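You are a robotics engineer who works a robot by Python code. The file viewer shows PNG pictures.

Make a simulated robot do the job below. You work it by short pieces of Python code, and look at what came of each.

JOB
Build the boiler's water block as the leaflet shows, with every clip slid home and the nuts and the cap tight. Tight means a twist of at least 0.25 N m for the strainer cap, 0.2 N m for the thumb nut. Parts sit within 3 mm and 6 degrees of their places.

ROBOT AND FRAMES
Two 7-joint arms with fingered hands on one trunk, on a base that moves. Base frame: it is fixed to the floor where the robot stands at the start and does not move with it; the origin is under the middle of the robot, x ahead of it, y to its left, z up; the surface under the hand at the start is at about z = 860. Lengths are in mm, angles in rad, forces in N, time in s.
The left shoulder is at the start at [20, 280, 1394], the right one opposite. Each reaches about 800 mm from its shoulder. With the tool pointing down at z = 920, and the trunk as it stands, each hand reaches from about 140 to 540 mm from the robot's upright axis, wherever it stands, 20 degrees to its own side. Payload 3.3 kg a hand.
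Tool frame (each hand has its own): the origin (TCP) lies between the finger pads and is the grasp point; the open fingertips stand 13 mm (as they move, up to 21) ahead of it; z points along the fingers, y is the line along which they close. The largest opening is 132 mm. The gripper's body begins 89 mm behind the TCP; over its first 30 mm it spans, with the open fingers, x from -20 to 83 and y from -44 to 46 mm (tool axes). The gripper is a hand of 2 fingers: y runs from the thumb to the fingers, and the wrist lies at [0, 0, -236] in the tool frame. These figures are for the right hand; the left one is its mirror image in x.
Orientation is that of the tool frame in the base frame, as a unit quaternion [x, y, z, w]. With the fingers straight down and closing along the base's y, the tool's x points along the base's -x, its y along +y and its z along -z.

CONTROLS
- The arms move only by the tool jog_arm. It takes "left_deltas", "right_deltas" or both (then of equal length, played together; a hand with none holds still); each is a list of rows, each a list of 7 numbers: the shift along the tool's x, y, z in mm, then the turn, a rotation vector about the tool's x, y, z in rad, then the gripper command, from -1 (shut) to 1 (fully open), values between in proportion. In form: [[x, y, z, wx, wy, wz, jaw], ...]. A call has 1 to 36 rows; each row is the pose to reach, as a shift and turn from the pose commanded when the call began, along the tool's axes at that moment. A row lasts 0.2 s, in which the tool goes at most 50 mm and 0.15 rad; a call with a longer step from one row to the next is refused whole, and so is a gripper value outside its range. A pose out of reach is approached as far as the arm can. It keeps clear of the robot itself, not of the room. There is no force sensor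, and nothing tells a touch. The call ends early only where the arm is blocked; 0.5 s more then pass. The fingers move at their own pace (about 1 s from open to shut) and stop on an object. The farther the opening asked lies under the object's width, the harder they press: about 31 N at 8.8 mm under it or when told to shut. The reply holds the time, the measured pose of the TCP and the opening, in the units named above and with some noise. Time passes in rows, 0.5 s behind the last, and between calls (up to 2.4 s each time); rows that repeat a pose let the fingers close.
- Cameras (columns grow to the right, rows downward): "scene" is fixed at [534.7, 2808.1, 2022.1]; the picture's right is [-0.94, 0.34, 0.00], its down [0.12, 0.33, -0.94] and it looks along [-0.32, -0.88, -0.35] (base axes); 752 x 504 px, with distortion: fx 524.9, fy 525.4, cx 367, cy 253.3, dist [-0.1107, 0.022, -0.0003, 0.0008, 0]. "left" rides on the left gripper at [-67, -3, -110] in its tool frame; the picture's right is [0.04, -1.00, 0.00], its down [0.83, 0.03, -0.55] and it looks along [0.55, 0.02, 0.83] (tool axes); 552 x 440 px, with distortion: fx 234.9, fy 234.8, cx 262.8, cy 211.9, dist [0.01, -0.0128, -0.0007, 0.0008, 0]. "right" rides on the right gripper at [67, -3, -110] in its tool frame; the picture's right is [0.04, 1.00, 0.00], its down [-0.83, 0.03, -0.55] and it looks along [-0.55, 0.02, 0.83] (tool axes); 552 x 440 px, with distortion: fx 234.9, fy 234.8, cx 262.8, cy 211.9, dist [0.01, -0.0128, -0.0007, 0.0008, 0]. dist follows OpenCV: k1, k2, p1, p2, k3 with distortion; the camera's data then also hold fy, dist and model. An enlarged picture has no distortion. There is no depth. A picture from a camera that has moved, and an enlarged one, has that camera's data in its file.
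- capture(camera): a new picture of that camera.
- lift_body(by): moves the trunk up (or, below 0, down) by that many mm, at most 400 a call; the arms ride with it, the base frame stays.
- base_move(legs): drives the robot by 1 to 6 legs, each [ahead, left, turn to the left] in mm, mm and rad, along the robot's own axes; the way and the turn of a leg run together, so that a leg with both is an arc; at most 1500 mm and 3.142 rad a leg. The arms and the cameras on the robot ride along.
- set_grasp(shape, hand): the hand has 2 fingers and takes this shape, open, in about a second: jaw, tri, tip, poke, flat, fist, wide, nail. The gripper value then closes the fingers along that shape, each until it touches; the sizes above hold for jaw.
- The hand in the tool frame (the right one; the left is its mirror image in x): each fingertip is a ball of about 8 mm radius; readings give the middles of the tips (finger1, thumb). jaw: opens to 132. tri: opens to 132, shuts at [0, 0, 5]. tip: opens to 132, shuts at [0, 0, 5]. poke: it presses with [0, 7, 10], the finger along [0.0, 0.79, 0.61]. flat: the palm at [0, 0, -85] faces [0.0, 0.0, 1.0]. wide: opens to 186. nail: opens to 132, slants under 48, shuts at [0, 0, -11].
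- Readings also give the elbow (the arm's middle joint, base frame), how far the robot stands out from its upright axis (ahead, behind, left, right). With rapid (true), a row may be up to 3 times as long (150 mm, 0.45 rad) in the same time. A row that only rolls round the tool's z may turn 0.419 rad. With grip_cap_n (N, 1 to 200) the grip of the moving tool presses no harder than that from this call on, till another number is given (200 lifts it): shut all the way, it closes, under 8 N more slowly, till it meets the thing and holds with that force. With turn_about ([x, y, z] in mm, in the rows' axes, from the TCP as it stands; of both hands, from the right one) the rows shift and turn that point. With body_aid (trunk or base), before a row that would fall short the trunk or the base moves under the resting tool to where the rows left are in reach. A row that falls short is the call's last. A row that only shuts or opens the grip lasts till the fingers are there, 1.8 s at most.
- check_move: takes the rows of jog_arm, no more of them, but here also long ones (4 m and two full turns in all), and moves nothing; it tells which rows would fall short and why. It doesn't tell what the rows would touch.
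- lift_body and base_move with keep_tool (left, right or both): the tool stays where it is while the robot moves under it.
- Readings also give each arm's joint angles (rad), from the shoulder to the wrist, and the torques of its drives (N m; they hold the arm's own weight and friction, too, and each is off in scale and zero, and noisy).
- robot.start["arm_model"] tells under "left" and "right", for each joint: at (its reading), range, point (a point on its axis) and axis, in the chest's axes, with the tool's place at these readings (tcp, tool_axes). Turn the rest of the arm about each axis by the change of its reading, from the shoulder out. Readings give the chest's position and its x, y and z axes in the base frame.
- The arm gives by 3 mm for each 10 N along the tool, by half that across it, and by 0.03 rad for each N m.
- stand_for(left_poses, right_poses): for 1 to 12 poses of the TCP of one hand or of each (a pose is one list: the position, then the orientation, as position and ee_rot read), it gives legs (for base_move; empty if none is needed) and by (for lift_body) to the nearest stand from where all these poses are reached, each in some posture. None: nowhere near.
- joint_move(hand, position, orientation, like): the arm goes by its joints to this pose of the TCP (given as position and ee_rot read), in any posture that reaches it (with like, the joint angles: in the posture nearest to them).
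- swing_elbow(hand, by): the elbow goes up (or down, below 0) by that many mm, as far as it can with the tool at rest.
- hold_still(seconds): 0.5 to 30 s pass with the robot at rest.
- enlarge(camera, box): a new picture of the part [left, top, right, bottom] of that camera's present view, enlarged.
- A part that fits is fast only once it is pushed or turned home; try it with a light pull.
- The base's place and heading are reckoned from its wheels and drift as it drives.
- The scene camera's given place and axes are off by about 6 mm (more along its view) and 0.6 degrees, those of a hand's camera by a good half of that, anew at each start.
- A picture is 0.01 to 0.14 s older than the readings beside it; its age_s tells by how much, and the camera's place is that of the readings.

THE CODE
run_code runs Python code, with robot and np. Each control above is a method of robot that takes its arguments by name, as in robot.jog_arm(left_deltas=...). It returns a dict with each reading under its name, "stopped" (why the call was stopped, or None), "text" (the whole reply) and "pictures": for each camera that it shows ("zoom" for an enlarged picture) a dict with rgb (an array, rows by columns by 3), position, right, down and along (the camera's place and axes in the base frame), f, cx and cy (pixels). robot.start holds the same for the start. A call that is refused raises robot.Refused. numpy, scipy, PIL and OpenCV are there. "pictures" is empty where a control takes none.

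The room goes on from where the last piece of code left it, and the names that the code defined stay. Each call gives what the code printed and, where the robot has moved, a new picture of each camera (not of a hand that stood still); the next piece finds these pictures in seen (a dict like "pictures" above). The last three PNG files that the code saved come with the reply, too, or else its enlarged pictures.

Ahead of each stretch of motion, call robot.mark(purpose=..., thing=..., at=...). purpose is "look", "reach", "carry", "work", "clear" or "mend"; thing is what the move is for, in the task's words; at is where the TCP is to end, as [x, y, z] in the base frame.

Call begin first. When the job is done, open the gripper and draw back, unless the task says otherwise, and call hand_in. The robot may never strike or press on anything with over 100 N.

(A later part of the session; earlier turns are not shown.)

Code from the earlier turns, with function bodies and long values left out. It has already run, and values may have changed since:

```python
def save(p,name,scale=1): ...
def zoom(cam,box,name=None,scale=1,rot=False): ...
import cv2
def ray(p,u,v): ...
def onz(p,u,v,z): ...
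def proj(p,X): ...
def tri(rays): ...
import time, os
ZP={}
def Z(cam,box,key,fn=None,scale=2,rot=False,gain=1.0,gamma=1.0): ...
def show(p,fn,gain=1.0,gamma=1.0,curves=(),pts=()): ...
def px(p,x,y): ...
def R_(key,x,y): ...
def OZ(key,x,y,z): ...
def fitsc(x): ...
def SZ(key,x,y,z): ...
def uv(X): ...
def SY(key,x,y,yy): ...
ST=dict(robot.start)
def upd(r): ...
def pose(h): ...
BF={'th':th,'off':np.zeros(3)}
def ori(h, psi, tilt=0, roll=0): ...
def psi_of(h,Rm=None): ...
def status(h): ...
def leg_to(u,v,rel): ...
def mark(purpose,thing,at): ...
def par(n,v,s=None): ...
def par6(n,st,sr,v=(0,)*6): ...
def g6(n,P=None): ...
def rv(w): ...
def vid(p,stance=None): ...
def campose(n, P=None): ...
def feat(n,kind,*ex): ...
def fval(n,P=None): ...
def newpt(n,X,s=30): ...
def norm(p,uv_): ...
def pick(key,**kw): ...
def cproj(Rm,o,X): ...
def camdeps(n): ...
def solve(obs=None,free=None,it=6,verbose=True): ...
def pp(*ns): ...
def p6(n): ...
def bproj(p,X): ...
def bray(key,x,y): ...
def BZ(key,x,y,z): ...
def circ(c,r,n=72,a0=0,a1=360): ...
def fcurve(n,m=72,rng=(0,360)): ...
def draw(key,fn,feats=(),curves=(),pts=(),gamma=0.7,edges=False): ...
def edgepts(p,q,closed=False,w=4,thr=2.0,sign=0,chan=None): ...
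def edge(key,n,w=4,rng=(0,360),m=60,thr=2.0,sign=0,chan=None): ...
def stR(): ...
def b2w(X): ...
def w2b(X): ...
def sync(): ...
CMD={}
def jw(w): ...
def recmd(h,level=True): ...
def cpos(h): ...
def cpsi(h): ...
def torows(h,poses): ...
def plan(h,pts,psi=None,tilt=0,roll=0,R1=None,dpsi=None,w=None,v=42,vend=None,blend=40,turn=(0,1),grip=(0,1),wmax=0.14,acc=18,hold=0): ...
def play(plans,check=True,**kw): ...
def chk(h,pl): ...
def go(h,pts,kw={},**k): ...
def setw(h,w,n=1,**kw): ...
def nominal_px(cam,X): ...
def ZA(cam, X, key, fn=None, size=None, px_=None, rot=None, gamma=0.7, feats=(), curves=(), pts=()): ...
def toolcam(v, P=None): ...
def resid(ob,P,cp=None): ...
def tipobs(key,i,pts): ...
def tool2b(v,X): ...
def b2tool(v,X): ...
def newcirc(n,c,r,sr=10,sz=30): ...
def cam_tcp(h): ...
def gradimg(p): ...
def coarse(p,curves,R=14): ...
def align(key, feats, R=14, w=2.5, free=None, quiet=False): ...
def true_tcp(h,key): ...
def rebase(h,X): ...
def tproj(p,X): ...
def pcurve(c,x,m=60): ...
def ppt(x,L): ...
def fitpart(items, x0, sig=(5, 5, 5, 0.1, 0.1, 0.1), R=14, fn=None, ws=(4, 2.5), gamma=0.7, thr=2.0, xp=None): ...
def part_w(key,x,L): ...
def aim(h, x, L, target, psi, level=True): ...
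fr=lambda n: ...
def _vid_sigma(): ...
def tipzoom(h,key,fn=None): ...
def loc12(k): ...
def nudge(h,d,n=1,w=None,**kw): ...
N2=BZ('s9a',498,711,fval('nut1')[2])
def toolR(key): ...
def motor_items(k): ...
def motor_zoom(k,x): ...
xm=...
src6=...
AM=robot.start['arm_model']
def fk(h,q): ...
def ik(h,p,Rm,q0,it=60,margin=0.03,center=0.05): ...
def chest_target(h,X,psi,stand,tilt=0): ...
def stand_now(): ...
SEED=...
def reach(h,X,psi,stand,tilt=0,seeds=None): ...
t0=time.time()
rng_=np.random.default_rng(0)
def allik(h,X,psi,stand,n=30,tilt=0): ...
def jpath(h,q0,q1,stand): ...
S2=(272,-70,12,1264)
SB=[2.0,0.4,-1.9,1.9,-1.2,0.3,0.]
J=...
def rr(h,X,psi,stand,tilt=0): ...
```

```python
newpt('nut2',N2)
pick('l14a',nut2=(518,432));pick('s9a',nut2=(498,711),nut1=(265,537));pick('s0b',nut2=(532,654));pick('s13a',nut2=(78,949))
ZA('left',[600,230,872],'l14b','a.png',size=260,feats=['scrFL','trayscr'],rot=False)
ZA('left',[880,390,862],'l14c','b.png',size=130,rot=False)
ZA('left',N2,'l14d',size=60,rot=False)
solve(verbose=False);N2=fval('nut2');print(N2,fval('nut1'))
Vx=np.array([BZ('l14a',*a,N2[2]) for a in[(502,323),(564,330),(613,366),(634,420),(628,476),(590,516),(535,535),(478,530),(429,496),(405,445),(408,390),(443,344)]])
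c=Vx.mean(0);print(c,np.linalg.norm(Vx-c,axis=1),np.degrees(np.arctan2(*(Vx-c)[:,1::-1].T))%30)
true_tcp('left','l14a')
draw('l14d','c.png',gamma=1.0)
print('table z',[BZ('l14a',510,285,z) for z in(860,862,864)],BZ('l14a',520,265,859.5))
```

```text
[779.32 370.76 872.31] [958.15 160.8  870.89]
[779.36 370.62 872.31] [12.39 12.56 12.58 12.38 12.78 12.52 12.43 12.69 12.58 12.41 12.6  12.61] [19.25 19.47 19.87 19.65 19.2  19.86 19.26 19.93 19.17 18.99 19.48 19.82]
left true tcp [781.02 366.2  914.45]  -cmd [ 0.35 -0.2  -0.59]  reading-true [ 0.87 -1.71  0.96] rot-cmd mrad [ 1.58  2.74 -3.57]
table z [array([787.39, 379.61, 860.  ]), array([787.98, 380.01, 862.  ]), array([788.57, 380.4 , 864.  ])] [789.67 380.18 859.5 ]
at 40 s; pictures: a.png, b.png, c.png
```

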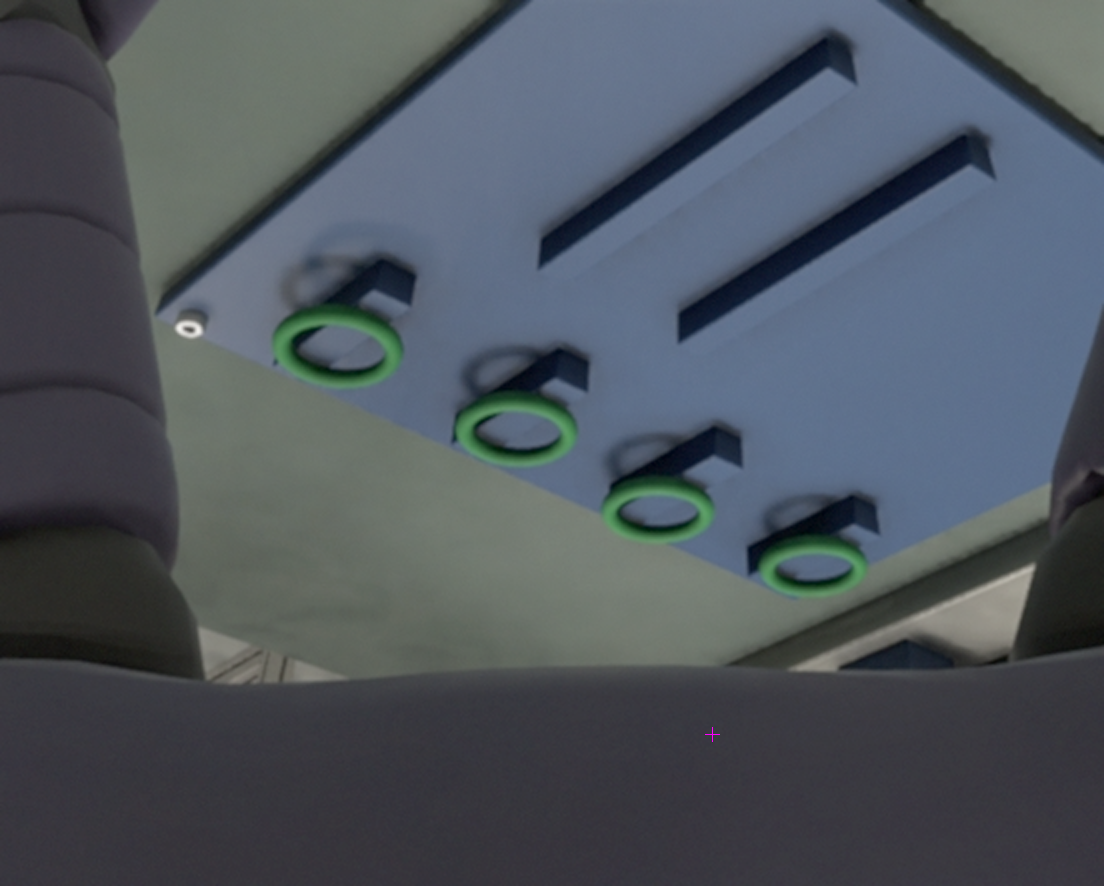

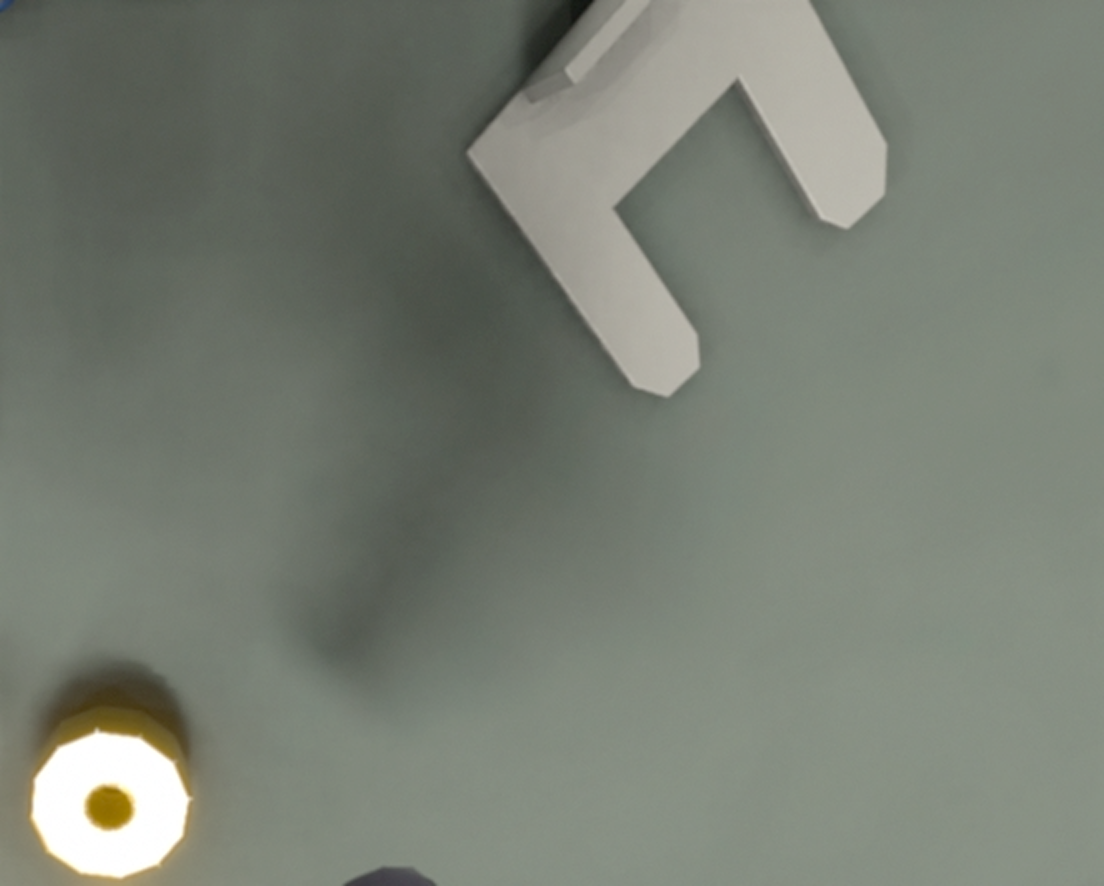

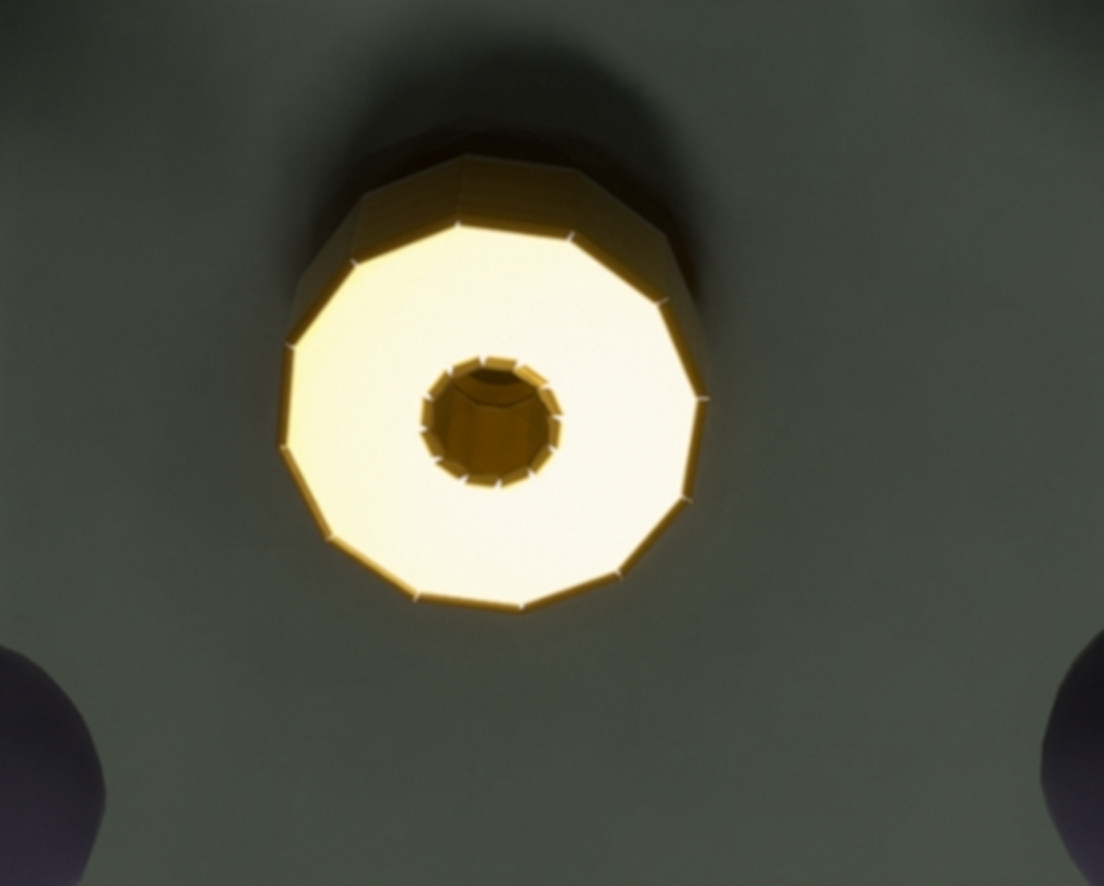

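```python
newpt('trayscr2',[575,310,865]);pick('l14b',trayscr2=(189,328));pick('l1b',trayscr2=(424,831));pick('l2d',trayscr2=(36,795));pick('s9a',trayscr2=(1012,649))
for j,(a,b,c_,d) in enumerate([((812,566),(910,565),(841,624),(528,559)),((657,509),(662,503),(702,684),(357,629)),((516,428),(417,396),(544,705),(160,654)),((337,346),(125,294),(401,743),None)]):
    newpt(f'o{j+1}',[595,140+50*j,872]);pick('l14b',**{f'o{j+1}':a});pick('l9d',**{f'o{j+1}':b});pick('l1b',**{f'o{j+1}':c_})
    if d: pick('l2d',**{f'o{j+1}':d})
solve();N2=fval('nut2');print(N2,[fval(f'o{j}') for j in(1,2,3,4)])
X=true_tcp('left','l14a');rebase('left',X)
G=np.array([N2[0],N2[1],869.4+5.4]);mark('reach','thumb nut',G)
go('left',[G],psi=34.7,w=36,v=12,acc=6)
ZA('left',N2,'l15a','a.png',size=60,rot=False,pts=[N2])
```

```text
obs 271 median rms 0.57 worst [('r14h', 'mhFc', 2.1), ('l1a', 'pcB', 1.9), ('r1c', 'mtc', 1.9), ('l9d', 'scrFL', 1.9), ('r1b', 'rR1', 1.6)]
[779.48 370.41 871.8 ] [array([599.14, 140.19, 873.53]), array([593.45, 190.43, 873.58]), array([599.13, 240.24, 873.55]), array([599.3 , 289.93, 873.6 ])]
left true tcp [781.44 366.03 914.52]  -cmd [ 0.36 -0.19 -0.6 ]  reading-true [ 0.86 -1.72  0.97] rot-cmd mrad [ 1.59  2.72 -3.57]
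left uvz [780.44 368.9  873.89] psi 34.86 lean(mrad) [-3.52  2.76] w 37.0 tips [[0.1, 26.9, 4.7], [-0.4, -27.4, 3.9]]
   q [1.648, 0.92, -2.194, 1.03, -1.086, 0.316, -2.147] tau [11.81, -0.1, 3.8, -0.78, 0.02, -0.14, 0.04] elbow [ 585.  363. 1260.] chest z 1263.6 t 41.7
   meas-cmd [ 0.96 -1.51 -0.91] rot mrad [2.77 3.52 2.86] rows 6
at 42 s; pictures: scene, left, a.png
```

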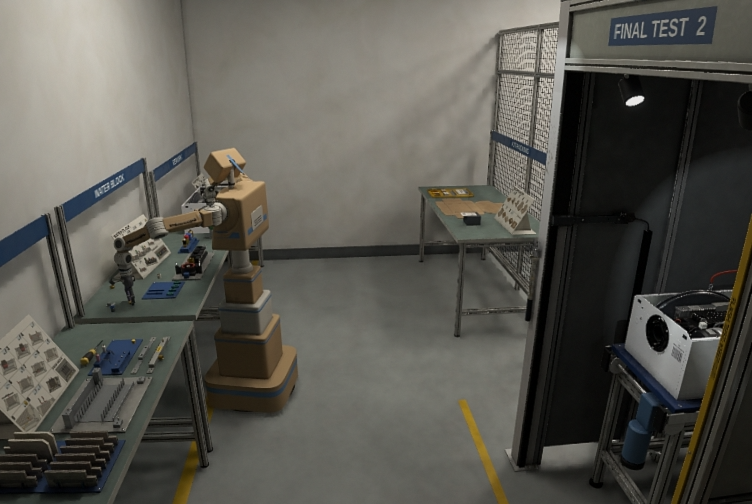

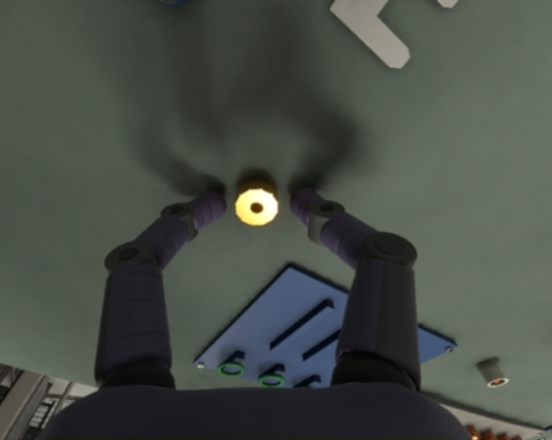

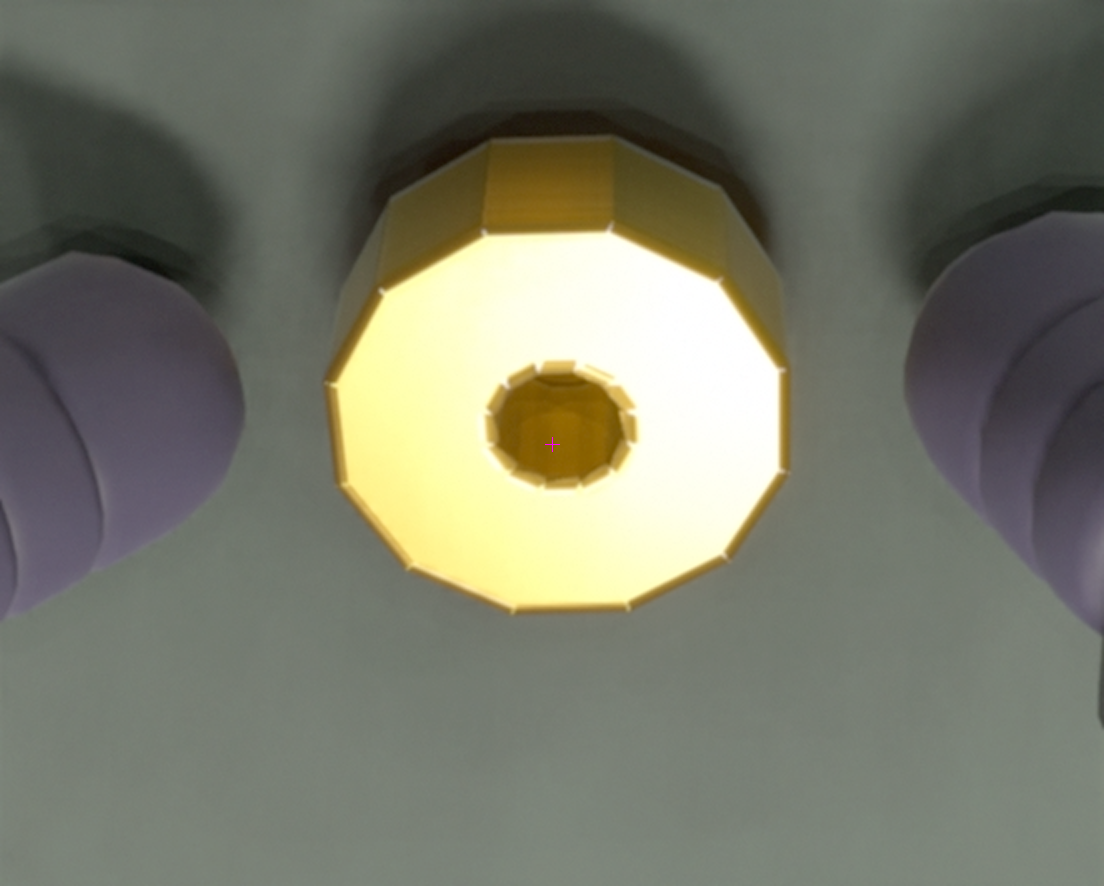

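```python
def poly(R,z=0,n=12,a0=15,idx=None):
    P=[(R*np.cos(np.radians(a0+360/n*i)),R*np.sin(np.radians(a0+360/n*i)),z) for i in range(n+1)]
    return [('l',P[i],P[i+1]) for i in (range(n) if idx is None else idx)]
v=vid(ZP['l14d']);x0=np.r_[b2tool(v,N2)[0],0,0,np.radians(10.3)]
for R in(12.45,12.55):
    x14=fitpart([('l14d',c) for c in poly(R)],x0,sig=(5,5,5,0.003,0.003,0.1),R=0,ws=(6,3));part_w('l14d',x14,[0,0,0])
    xn=fitpart([('l15a',c) for c in poly(R)],[-0.5,0,3.2,0,0,0],sig=(5,5,5,0.003,0.003,0.1),R=0,ws=(10,3,2),fn='a.png');part_w('l15a',xn,[0,0,0])
tipzoom('left','l15t','b.png')
```

```text
part in tool [-1.1   4.69 44.33] deg [ 0.11  0.02 10.22] med res 0.13 [20, 20, 20, 20, 20, 20, 20, 20, 20, 20, 20, 20]
point [779.14 369.82 870.12] axis lean deg (u,v) [0.17 0.  ] x-dir 34.56
part in tool [1.77 0.51 4.17] deg [-0.07  0.43  0.24] med res 0.19 [20, 20, 20, 0, 20, 20, 20, 20, 20, 20, 20, 20]
point [779.78 370.16 870.33] axis lean deg (u,v) [ 0.66 -0.02] x-dir 34.57
part in tool [-0.54  4.78 45.58] deg [ 0.11  0.02 10.22] med res 0.13 [20, 20, 20, 20, 20, 20, 20, 20, 20, 20, 20, 20]
point [778.67 369.48 868.88] axis lean deg (u,v) [0.17 0.  ] x-dir 34.56
part in tool [2.35 0.56 5.09] deg [-0.07  0.43  0.33] med res 0.21 [20, 20, 20, 0, 20, 20, 20, 20, 20, 20, 20, 20]
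point [779.27 369.88 869.41] axis lean deg (u,v) [ 0.66 -0.03] x-dir 34.48
at 42 s; pictures: a.png, t.png, b.png
```

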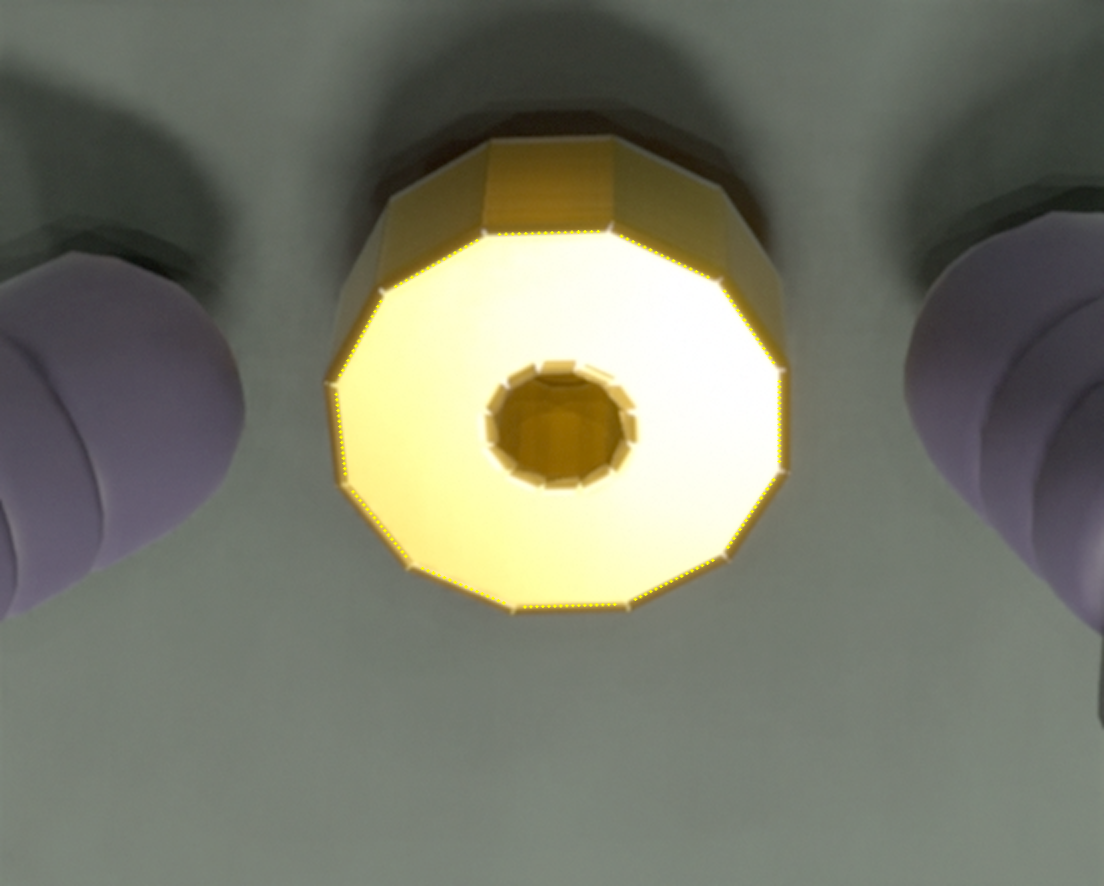

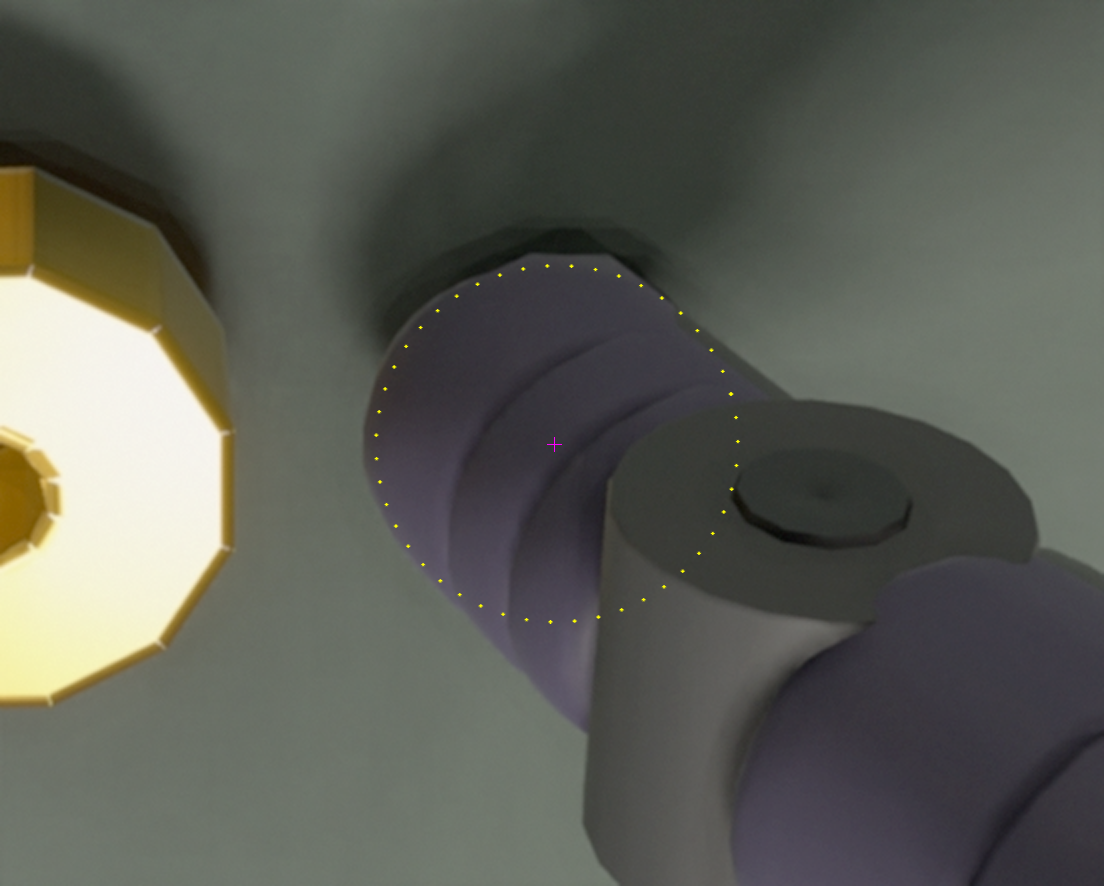

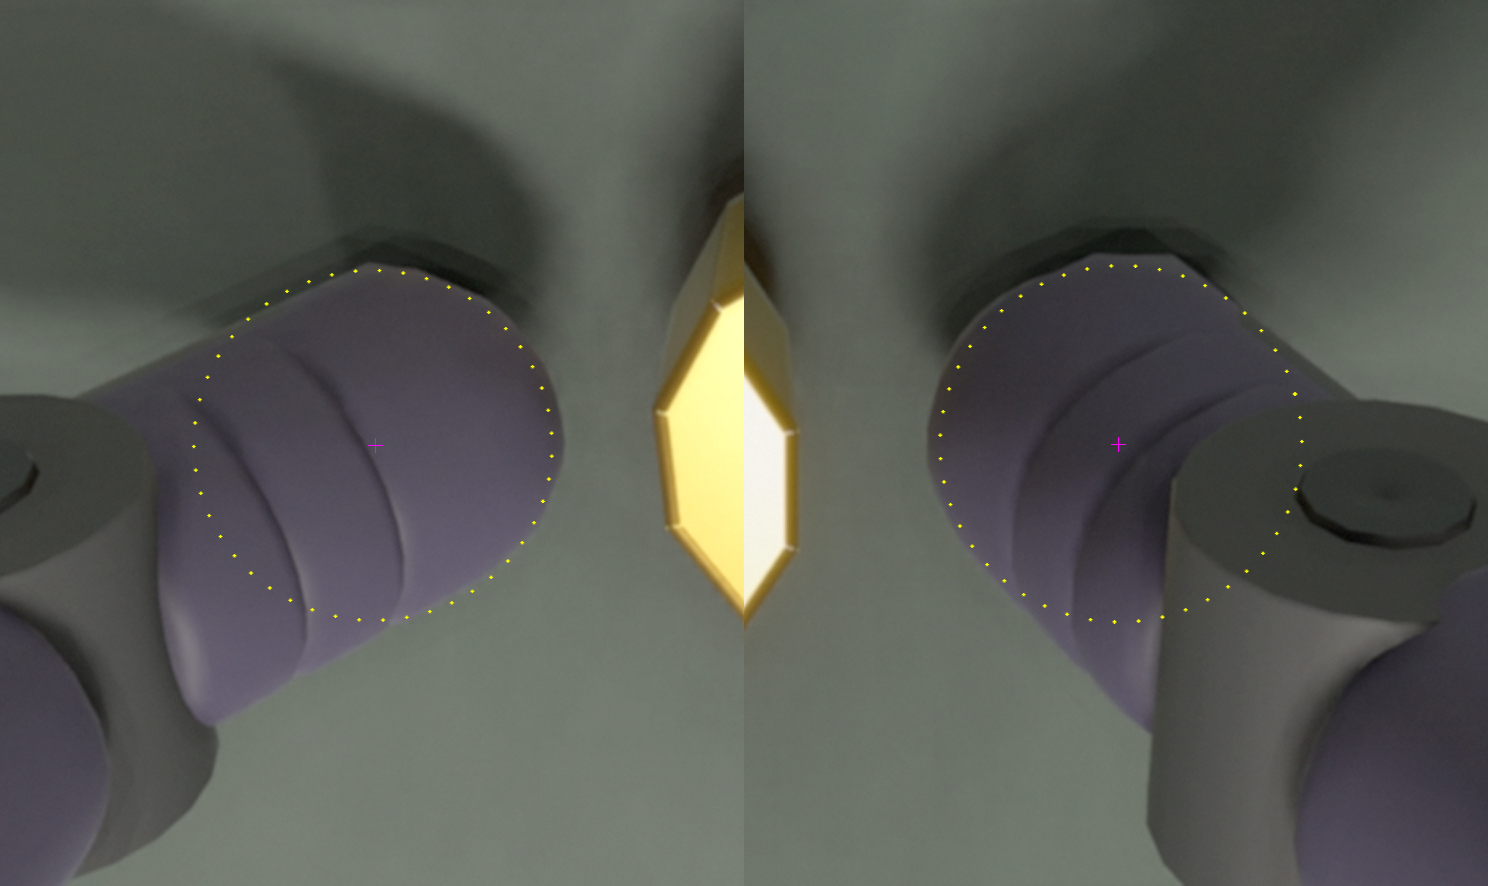

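```python
NR=12.33
def tshift(h,d): return cpos(h)+stR()[0]@CMD[h][1].apply(d)
p_=b2w(tshift('left',[1.05,0.7,-0.1]));R0_=CMD['left'][1]
play({'left':[(p_,R0_,jw(33)),(p_,R0_,jw(29.5)),(p_,R0_,-1)]},grip_cap_n=8)
ZA('left',N2,'l16a',size=60,rot=False)
xn=fitpart([('l16a',c) for c in poly(NR)],[0,0,3.0,0,0,0],sig=(5,5,5,0.1,0.1,0.1),R=0,ws=(12,3,2),fn='a.png')
```

```text
left uvz [780.66 369.58 876.39] psi 34.86 lean(mrad) [-3.52  2.76] w 20.9 tips [[-0.4, 19.9, 4.5], [0.2, -18.4, 5.3]]
   q [1.651, 0.927, -2.192, 1.044, -1.089, 0.309, -2.143] tau [11.39, -0.87, 3.68, -1.31, 0.0, -0.06, 0.0] elbow [ 586.  363. 1262.] chest z 1263.6 t 43.2
   meas-cmd [ 2.45 -0.81  1.49] rot mrad [2.77 3.52 2.86] rows 3
part in tool [-0.42  0.33  3.06] deg [-0.94  0.01  0.66] med res 0.27 [20, 20, 17, 20, 20, 20, 20, 20, 20, 20, 20, 20]
at 43 s; pictures: scene, left, a.png
```

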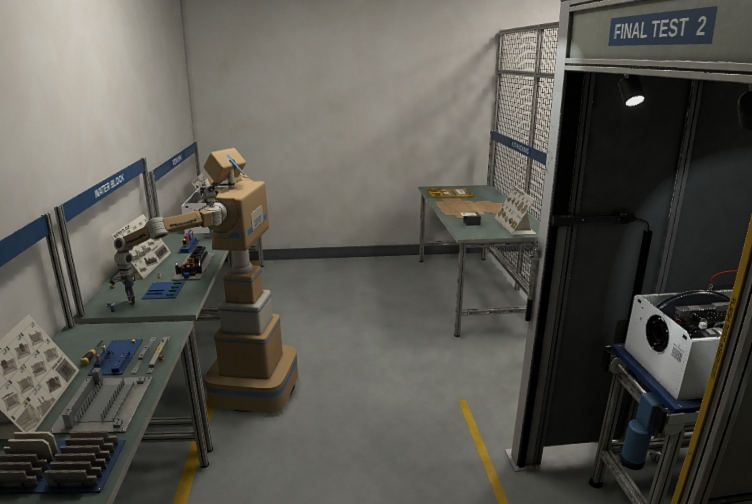

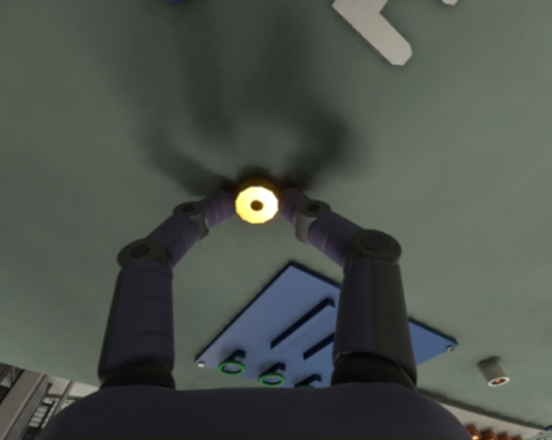

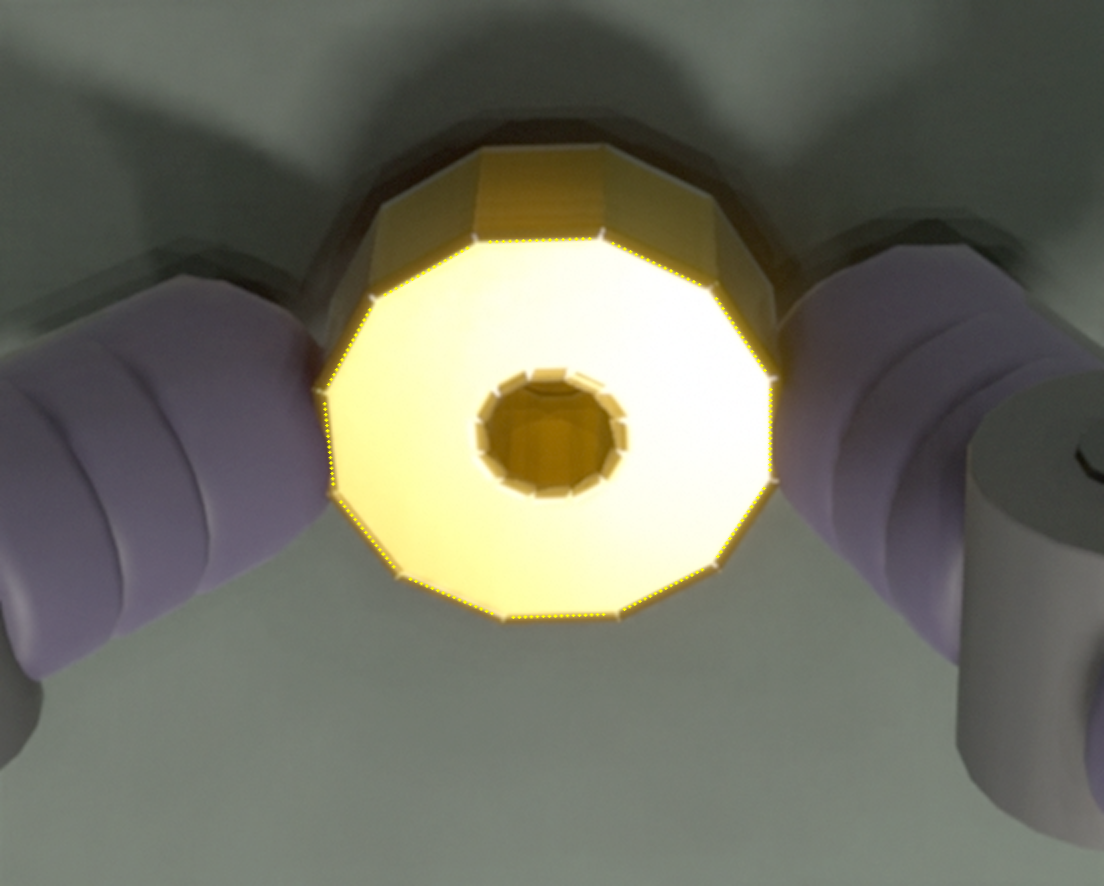

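```python
def jpath(h,q0,q1,stand):
    u,v,rel,zc=stand;Rc=rv([0,0,np.radians(rel)]);out=[]
    for s in np.linspace(0,1,9):
        x,Rx,P,_=fk(h,q0+(q1-q0)*s);out.append(np.r_[Rc@x+[u,v,zc],np.degrees(np.arccos(min(1,-Rx[2,2]))),np.degrees(np.arcsin(Rx[2,1])),Rc@P[3]+[u,v,zc]])
    return np.array(out)
S2=(270,-77,13,1264);res=[]
for Xs in([560,-520,1100],[620,-480,1100],[700,-430,1100],[740,-470,1100],[650,-400,1100],[520,-580,1100]):
    p,Rm=chest_target('right',Xs,280,S2);q0,e0,_,m0=ik('right',p,Rm,ST['right_joint angles'],center=0.02)
    for Xe in([564,-130,1100],[620,-250,1100],[680,-350,1100],[600,-450,1100]):
      for sb in(SB,[2.5,0.5,-2.3,2,-0.8,0.5,0],[1.6,0.5,-1.6,2,-1.4,0.2,0]):
        p,Rm=chest_target('right',Xe,270,S2);q1,e1,_,m1=ik('right',p,Rm,sb,center=0.0)
        J=jpath('right',q0,q1,S2)
        if e0<1 and e1<1: res.append((J[:,3].max().round(),np.abs(J[:,4]).max().round(),Xs,Xe,q0.round(1),q1.round(1),J[:,2].min().round()))
res.sort(key=lambda r:r[0])
for r in res[:14]: print(r)
```

```text
(np.float64(34.0), np.float64(8.0), [560, -520, 1100], [680, -350, 1100], array([ 0.4,  2.3, -0.4,  2.3, -1.1,  0.6, -1. ]), array([ 2.4,  0.9, -2.2,  2. , -1.4,  0.5, -0.3]), np.float64(1026.0))
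(np.float64(34.0), np.float64(8.0), [560, -520, 1100], [680, -350, 1100], array([ 0.4,  2.3, -0.4,  2.3, -1.1,  0.6, -1. ]), array([ 2.4,  0.9, -2.2,  2. , -1.4,  0.5, -0.3]), np.float64(1026.0))
(np.float64(34.0), np.float64(11.0), [520, -580, 1100], [620, -250, 1100], array([ 0.5,  2.4, -0.7,  2.2, -1.1,  0.6, -1.3]), array([ 2.2,  0.7, -1.8,  2.2, -1.4,  0.5,  0.2]), np.float64(1025.0))
(np.float64(34.0), np.float64(8.0), [520, -580, 1100], [680, -350, 1100], array([ 0.5,  2.4, -0.7,  2.2, -1.1,  0.6, -1.3]), array([ 2.4,  0.9, -2.2,  2. , -1.4,  0.5, -0.3]), np.float64(1010.0))
(np.float64(34.0), np.float64(8.0), [520, -580, 1100], [680, -350, 1100], array([ 0.5,  2.4, -0.7,  2.2, -1.1,  0.6, -1.3]), array([ 2.4,  0.9, -2.2,  2. , -1.4,  0.5, -0.3]), np.float64(1010.0))
(np.float64(35.0), np.float64(12.0), [560, -520, 1100], [620, -250, 1100], array([ 0.4,  2.3, -0.4,  2.3, -1.1,  0.6, -1. ]), array([ 2.2,  0.7, -1.8,  2.2, -1.4,  0.5,  0.2]), np.float64(1042.0))
(np.float64(35.0), np.float64(10.0), [620, -480, 1100], [680, -350, 1100], array([ 0. ,  2.3, -0.1,  2.2, -1.1,  0.6, -0.8]), array([ 2.4,  0.9, -2.2,  2. , -1.4,  0.5, -0.3]), np.float64(1028.0))
(np.float64(35.0), np.float64(10.0), [620, -480, 1100], [680, -350, 1100], array([ 0. ,  2.3, -0.1,  2.2, -1.1,  0.6, -0.8]), array([ 2.4,  0.9, -2.2,  2. , -1.4,  0.5, -0.3]), np.float64(1028.0))
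(np.float64(35.0), np.float64(11.0), [520, -580, 1100], [620, -250, 1100], array([ 0.5,  2.4, -0.7,  2.2, -1.1,  0.6, -1.3]), array([ 2.2,  0.7, -1.8,  2.2, -1.4,  0.5,  0.2]), np.float64(1025.0))
(np.float64(36.0), np.float64(11.0), [560, -520, 1100], [620, -250, 1100], array([ 0.4,  2.3, -0.4,  2.3, -1.1,  0.6, -1. ]), array([ 2.2,  0.7, -1.8,  2.2, -1.4,  0.5,  0.2]), np.float64(1043.0))
(np.float64(36.0), np.float64(12.0), [650, -400, 1100], [680, -350, 1100], array([-0.3,  2.4,  0.3,  2.1, -1. ,  0.6, -0.5]), array([ 2.4,  0.9, -2.2,  2. , -1.4,  0.5, -0.3]), np.float64(1040.0))
(np.float64(36.0), np.float64(12.0), [650, -400, 1100], [680, -350, 1100], array([-0.3,  2.4,  0.3,  2.1, -1. ,  0.6, -0.5]), array([ 2.4,  0.9, -2.2,  2. , -1.4,  0.5, -0.3]), np.float64(1040.0))
(np.float64(37.0), np.float64(14.0), [700, -430, 1100], [680, -350, 1100], array([-0.4,  2.4,  0.3,  1.9, -1. ,  0.6, -0.7]), array([ 2.4,  0.9, -2.2,  2. , -1.4,  0.5, -0.3]), np.float64(1027.0))
(np.float64(37.0), np.float64(14.0), [700, -430, 1100], [680, -350, 1100], array([-0.4,  2.4,  0.3,  1.9, -1. ,  0.6, -0.7]), array([ 2.4,  0.9, -2.2,  2. , -1.4,  0.5, -0.3]), np.float64(1027.0))
at 43 s; pictures: none, as the robot has not moved
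```

```python
c=cpos('right');cl=cpos('left')
pR=plan('right',[[c[0],c[1],1010],[520,-615,1130]],psi=256,v=36,acc=10,blend=50,turn=(0.4,1))
pL=plan('left',[[cl[0],cl[1],940],[690,200,1010]],psi=20,v=30,acc=10,blend=40,turn=(0.3,1))
r=chk('right',pR);r2=chk('left',pL)
if 'every row' in r['text'] and 'every row' in r2['text']:
    mark('carry','pump head',[520,-615,1130]);play({'right':pR,'left':pL})
    motor_zoom('r16',xm);xm=fitpart(motor_items('r16'),xm,R=14)
    ZA('left',cpos('left'),'l17a',size=60,rot=False)
    xn=fitpart([('l17a',c) for c in poly(NR)],xn,sig=(5,5,5,0.3,0.3,0.1),R=0,ws=(10,3,2),fn='a.png')
    st=stand_now();p,Rm=chest_target('right',[515,-380,1130],245,st);q1,e1,el,m1=ik('right',p,Rm,[2.2,0.7,-1.8,2.2,-1.3,0.5,0.2],center=0.01);print(q1,e1,m1)
    print(jpath('right',np.array(ST['right_joint angles']),q1,st).round())
```

```text
every row is in reach
right fingertips at the last pose, as now bent (base frame): [[312.0, -714.0, 1124.0], [359.0, -741.0, 1125.0]]
every row is in reach
left fingertips at the last pose, as now bent (base frame): [[721.0, 29.0, 1006.0], [723.0, -9.0, 1005.0]]
right uvz [ 519.76 -616.22 1128.34] psi 256.28 lean(mrad) [1.39 1.44] w 39.0 tips [[0.4, 27.4, 4.9], [0.0, -26.0, 4.5]]
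   q [-0.393, 2.419, 0.264, 1.672, -1.169, 0.726, -0.99] tau [11.85, 9.08, 4.11, -4.68, -0.1, 0.08, -0.01] elbow [ 306. -563. 1460.] chest z 1263.2 t 47.0
   meas-cmd [-0.24 -1.22 -1.66] rot mrad [ 1.44 -1.39  4.84] rows 12
left uvz [ 689.92  198.28 1008.5 ] psi 19.88 lean(mrad) [ 0.61 -1.9 ] w 21.1 tips [[-0.1, 18.6, 4.8], [0.2, -18.4, 5.3]]
   q [2.154, 0.888, -2.178, 1.984, -1.297, 0.262, -1.56] tau [11.05, -3.23, 5.06, -0.82, -0.15, -0.06, -0.01] elbow [ 570.  360. 1359.] chest z 1263.2 t 47.0
   meas-cmd [-0.08 -1.72 -1.5 ] rot mrad [-1.91 -0.62 -2.15] rows 12
part in tool [-1.23 -0.53 78.16] deg [ 0.47 -1.15 -0.22] med res 0.54 [54, 60, 60, 20, 20, 20, 20]
part in tool [-0.49  0.38  2.47] deg [-0.53  1.16  0.52] med res 0.18 [20, 20, 0, 18, 17, 20, 20, 19, 0, 20, 20, 20]
[ 2.37  0.63 -1.88  2.17 -1.36  0.63  0.16] 3.515571301265078e-13 0.10347044365999047
[[ 515. -610. 1137.    1.   -1.  298. -558. 1461.]
 [ 462. -640. 1133.   11.   -4.  215. -591. 1434.]
 [ 444. -619. 1100.   24.    2.  167. -616. 1375.]
 [ 464. -559. 1073.   36.   10.  166. -635. 1310.]
 [ 496. -480. 1069.   44.   17.  207. -644. 1263.]
 [ 517. -402. 1084.   46.   19.  271. -641. 1255.]
 [ 518. -349. 1100.   38.   17.  335. -624. 1290.]
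 [ 512. -338. 1110.   22.   11.  373. -588. 1358.]
 [ 512. -374. 1130.    0.   -0.  373. -536. 1440.]]
at 47 s; pictures: scene, right, left, a.png
```

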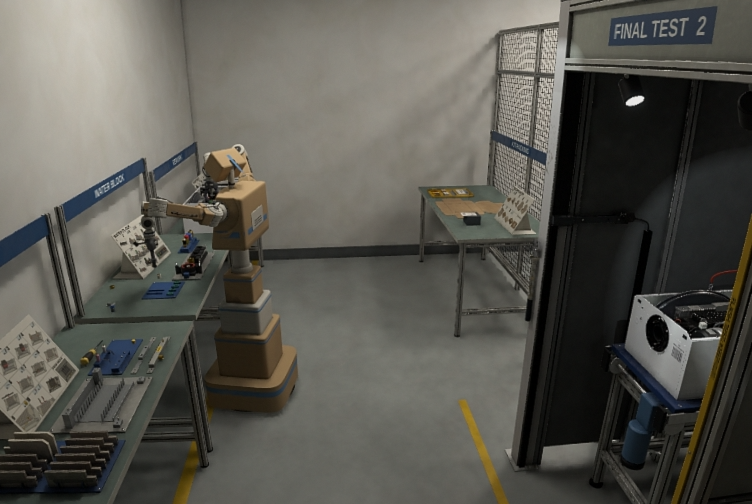

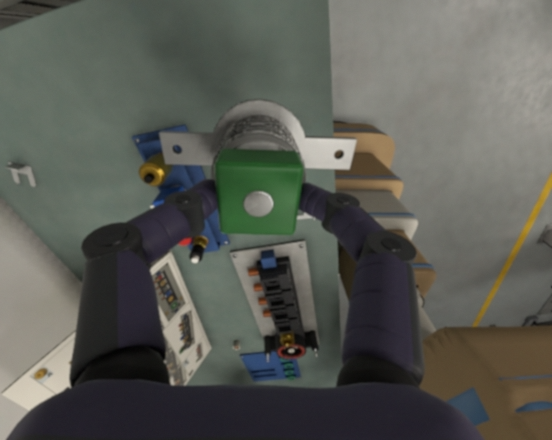

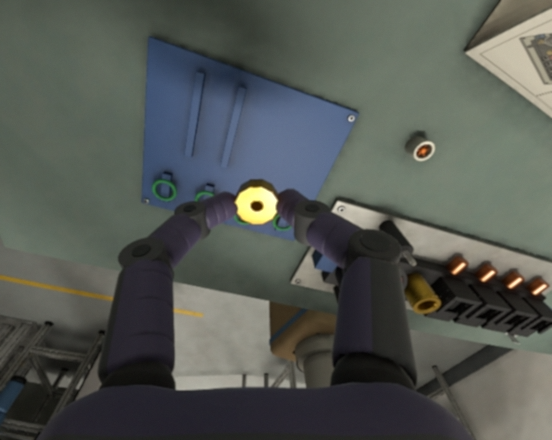

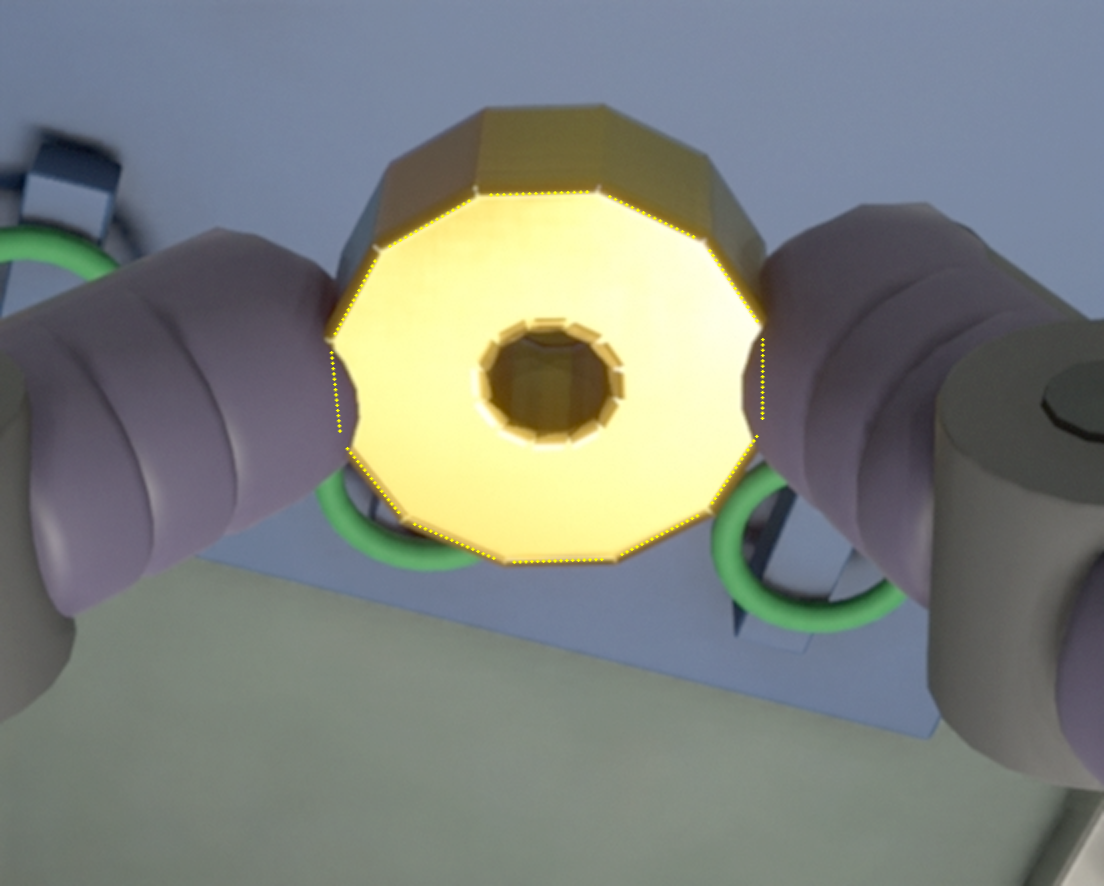

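```python
Pt=b2w([515,-380,1130]);Rt_=ori('right',245)
mark('carry','pump head',[515,-380,1130])
r=upd(robot.joint_move(hand='right',position=[float(a) for a in Pt],orientation=[float(a) for a in Rt_.as_quat()],like=[float(a) for a in q1]))
print(r['text']);CMD['right']=(Pt,Rt_);status('right')
motor_zoom('r18',xm);xm=fitpart(motor_items('r18'),xm,R=14,fn={'r18g':'a.png','r18h':'b.png'})
```

```text
Traceback (most recent call last):
  File "code55", line 4, in <module>
    r=upd(robot.joint_move(hand='right',position=[float(a) for a in Pt],orientation=[float(a) for a in Rt_.as_quat()],like=[float(a) for a in q1]))
          ~~~~~~~~~~~~~~~~^^^^^^^^^^^^^^^^^^^^^^^^^^^^^^^^^^^^^^^^^^^^^^^^^^^^^^^^^^^^^^^^^^^^^^^^^^^^^^^^^^^^^^^^^^^^^^^^^^^^^^^^^^^^^^^^^^^^^^^^
Refused: it found no way there; nothing moved
at 47 s; pictures: scene
```

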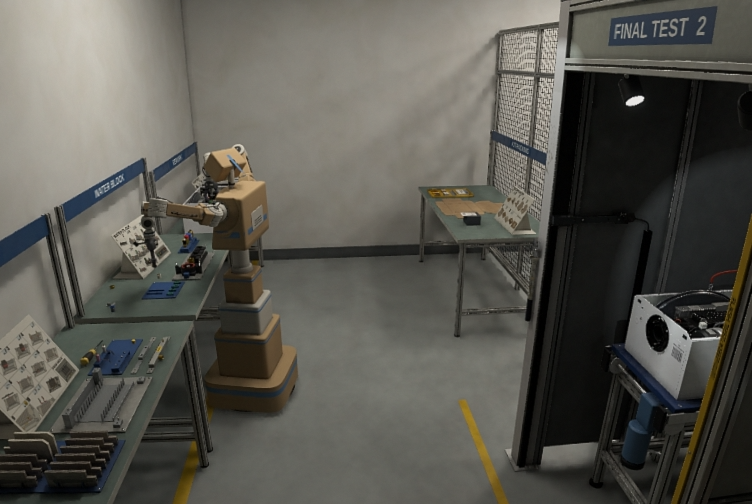

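```python
st=stand_now();q0=np.array(ST['right_joint angles']);res=[]
for Xe in([515,-380],[520,-300],[530,-230],[560,-300],[600,-300],[580,-400],[500,-250]):
  for z in(1130,1100,1070):
    for sb in([2.2,0.7,-1.8,2.2,-1.3,0.5,0.2],[2.6,0.5,-2.4,2,-0.7,0.6,0]):
        p,Rm=chest_target('right',Xe+[z],245,st);q1,e1,el,m1=ik('right',p,Rm,sb,center=0.01)
        J=jpath('right',q0,q1,st);a,b=J[0,:3],J[-1,:3];t=(b-a)/np.linalg.norm(b-a);dev=np.linalg.norm(np.cross(J[:,:3]-a,t),axis=1).max()
        if e1<1: res.append((round(min(J[0,2],J[-1,2])-J[:,2].min()),round(J[:,3].max()),round(np.abs(J[:,4]).max()),round(dev),round(J[:,2].min()),Xe+[z],q1,round(m1,2)))
res.sort(key=lambda r:r[1])
for r in res:
    if r[0]<42: print(r)
```

```text
(37, 41, 20, 95, 1033, [515, -380, 1070], array([ 2.21,  0.65, -1.9 ,  2.24, -1.31,  0.43,  0.23]), 0.16)
(28, 47, 25, 84, 1042, [520, -300, 1070], array([ 2.17,  0.39, -1.82,  2.2 , -1.23,  0.44,  0.47]), 0.24)
(31, 48, 18, 89, 1039, [515, -380, 1070], array([ 2.47,  0.52, -2.29,  2.26, -0.94,  0.47,  0.26]), 0.26)
(40, 49, 24, 75, 1060, [520, -300, 1100], array([ 2.25,  0.4 , -1.79,  2.17, -1.25,  0.54,  0.45]), 0.22)
(41, 49, 26, 95, 1029, [560, -300, 1070], array([ 2.15,  0.33, -1.87,  2.  , -1.24,  0.46,  0.31]), 0.22)
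(20, 51, 28, 76, 1050, [500, -250, 1070], array([ 2.17,  0.24, -1.74,  2.23, -1.18,  0.45,  0.68]), 0.28)
(28, 53, 30, 79, 1042, [530, -230, 1070], array([ 2.16,  0.15, -1.77,  2.05, -1.19,  0.46,  0.58]), 0.27)
(33, 53, 27, 66, 1067, [500, -250, 1100], array([ 2.25,  0.26, -1.7 ,  2.2 , -1.2 ,  0.55,  0.66]), 0.27)
(20, 54, 22, 75, 1050, [520, -300, 1070], array([ 2.42,  0.29, -2.15,  2.22, -0.85,  0.49,  0.52]), 0.3)
(34, 55, 21, 66, 1066, [520, -300, 1100], array([ 2.5 ,  0.31, -2.13,  2.19, -0.88,  0.59,  0.5 ]), 0.32)
(41, 55, 28, 70, 1059, [530, -230, 1100], array([ 2.23,  0.17, -1.75,  2.02, -1.21,  0.56,  0.56]), 0.26)
(30, 55, 24, 81, 1040, [560, -300, 1070], array([ 2.38,  0.24, -2.2 ,  2.03, -0.87,  0.54,  0.39]), 0.37)
(41, 56, 26, 94, 1029, [600, -300, 1070], array([ 2.33,  0.17, -2.24,  1.83, -0.89,  0.6 ,  0.28]), 0.33)
(8, 57, 24, 76, 1062, [500, -250, 1070], array([ 2.43,  0.16, -2.05,  2.24, -0.8 ,  0.49,  0.72]), 0.27)
(15, 59, 26, 67, 1055, [530, -230, 1070], array([ 2.39,  0.08, -2.06,  2.08, -0.82,  0.53,  0.66]), 0.44)
(21, 59, 23, 74, 1079, [500, -250, 1100], array([ 2.5 ,  0.2 , -2.01,  2.21, -0.82,  0.6 ,  0.7 ]), 0.3)
(28, 61, 25, 61, 1072, [530, -230, 1100], array([ 2.46,  0.1 , -2.03,  2.05, -0.83,  0.63,  0.64]), 0.46)
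(35, 61, 21, 71, 1095, [500, -250, 1130], array([ 2.57,  0.22, -1.99,  2.17, -0.84,  0.7 ,  0.67]), 0.34)
at 47 s; pictures: none, as the robot has not moved
```

```python
done=False
for Xe in([520,-300,1100],[515,-380,1070],[520,-300,1075]):
    p,Rm=chest_target('right',Xe,245,st);q1,e1,el,m1=ik('right',p,Rm,[2.2,0.7,-1.8,2.2,-1.3,0.5,0.2],center=0.01)
    Pt=b2w(Xe);Rt_=ori('right',245);mark('carry','pump head',Xe)
    try:
        r=upd(robot.joint_move(hand='right',position=[float(a) for a in Pt],orientation=[float(a) for a in Rt_.as_quat()],like=[float(a) for a in q1]));done=True;break
    except robot.Refused as e: print(Xe,e)
if done:
    print(Xe,r['text']);CMD['right']=(Pt,Rt_);status('right')
    motor_zoom('r18',xm);xm=fitpart(motor_items('r18'),xm,R=14,fn={'r18g':'a.png','r18h':'b.png'})
```

```text
[520, -300, 1100] it found no way there; nothing moved
[515, -380, 1070] it found no way there; nothing moved
[520, -300, 1075] it found no way there; nothing moved
at 47 s; pictures: scene
```

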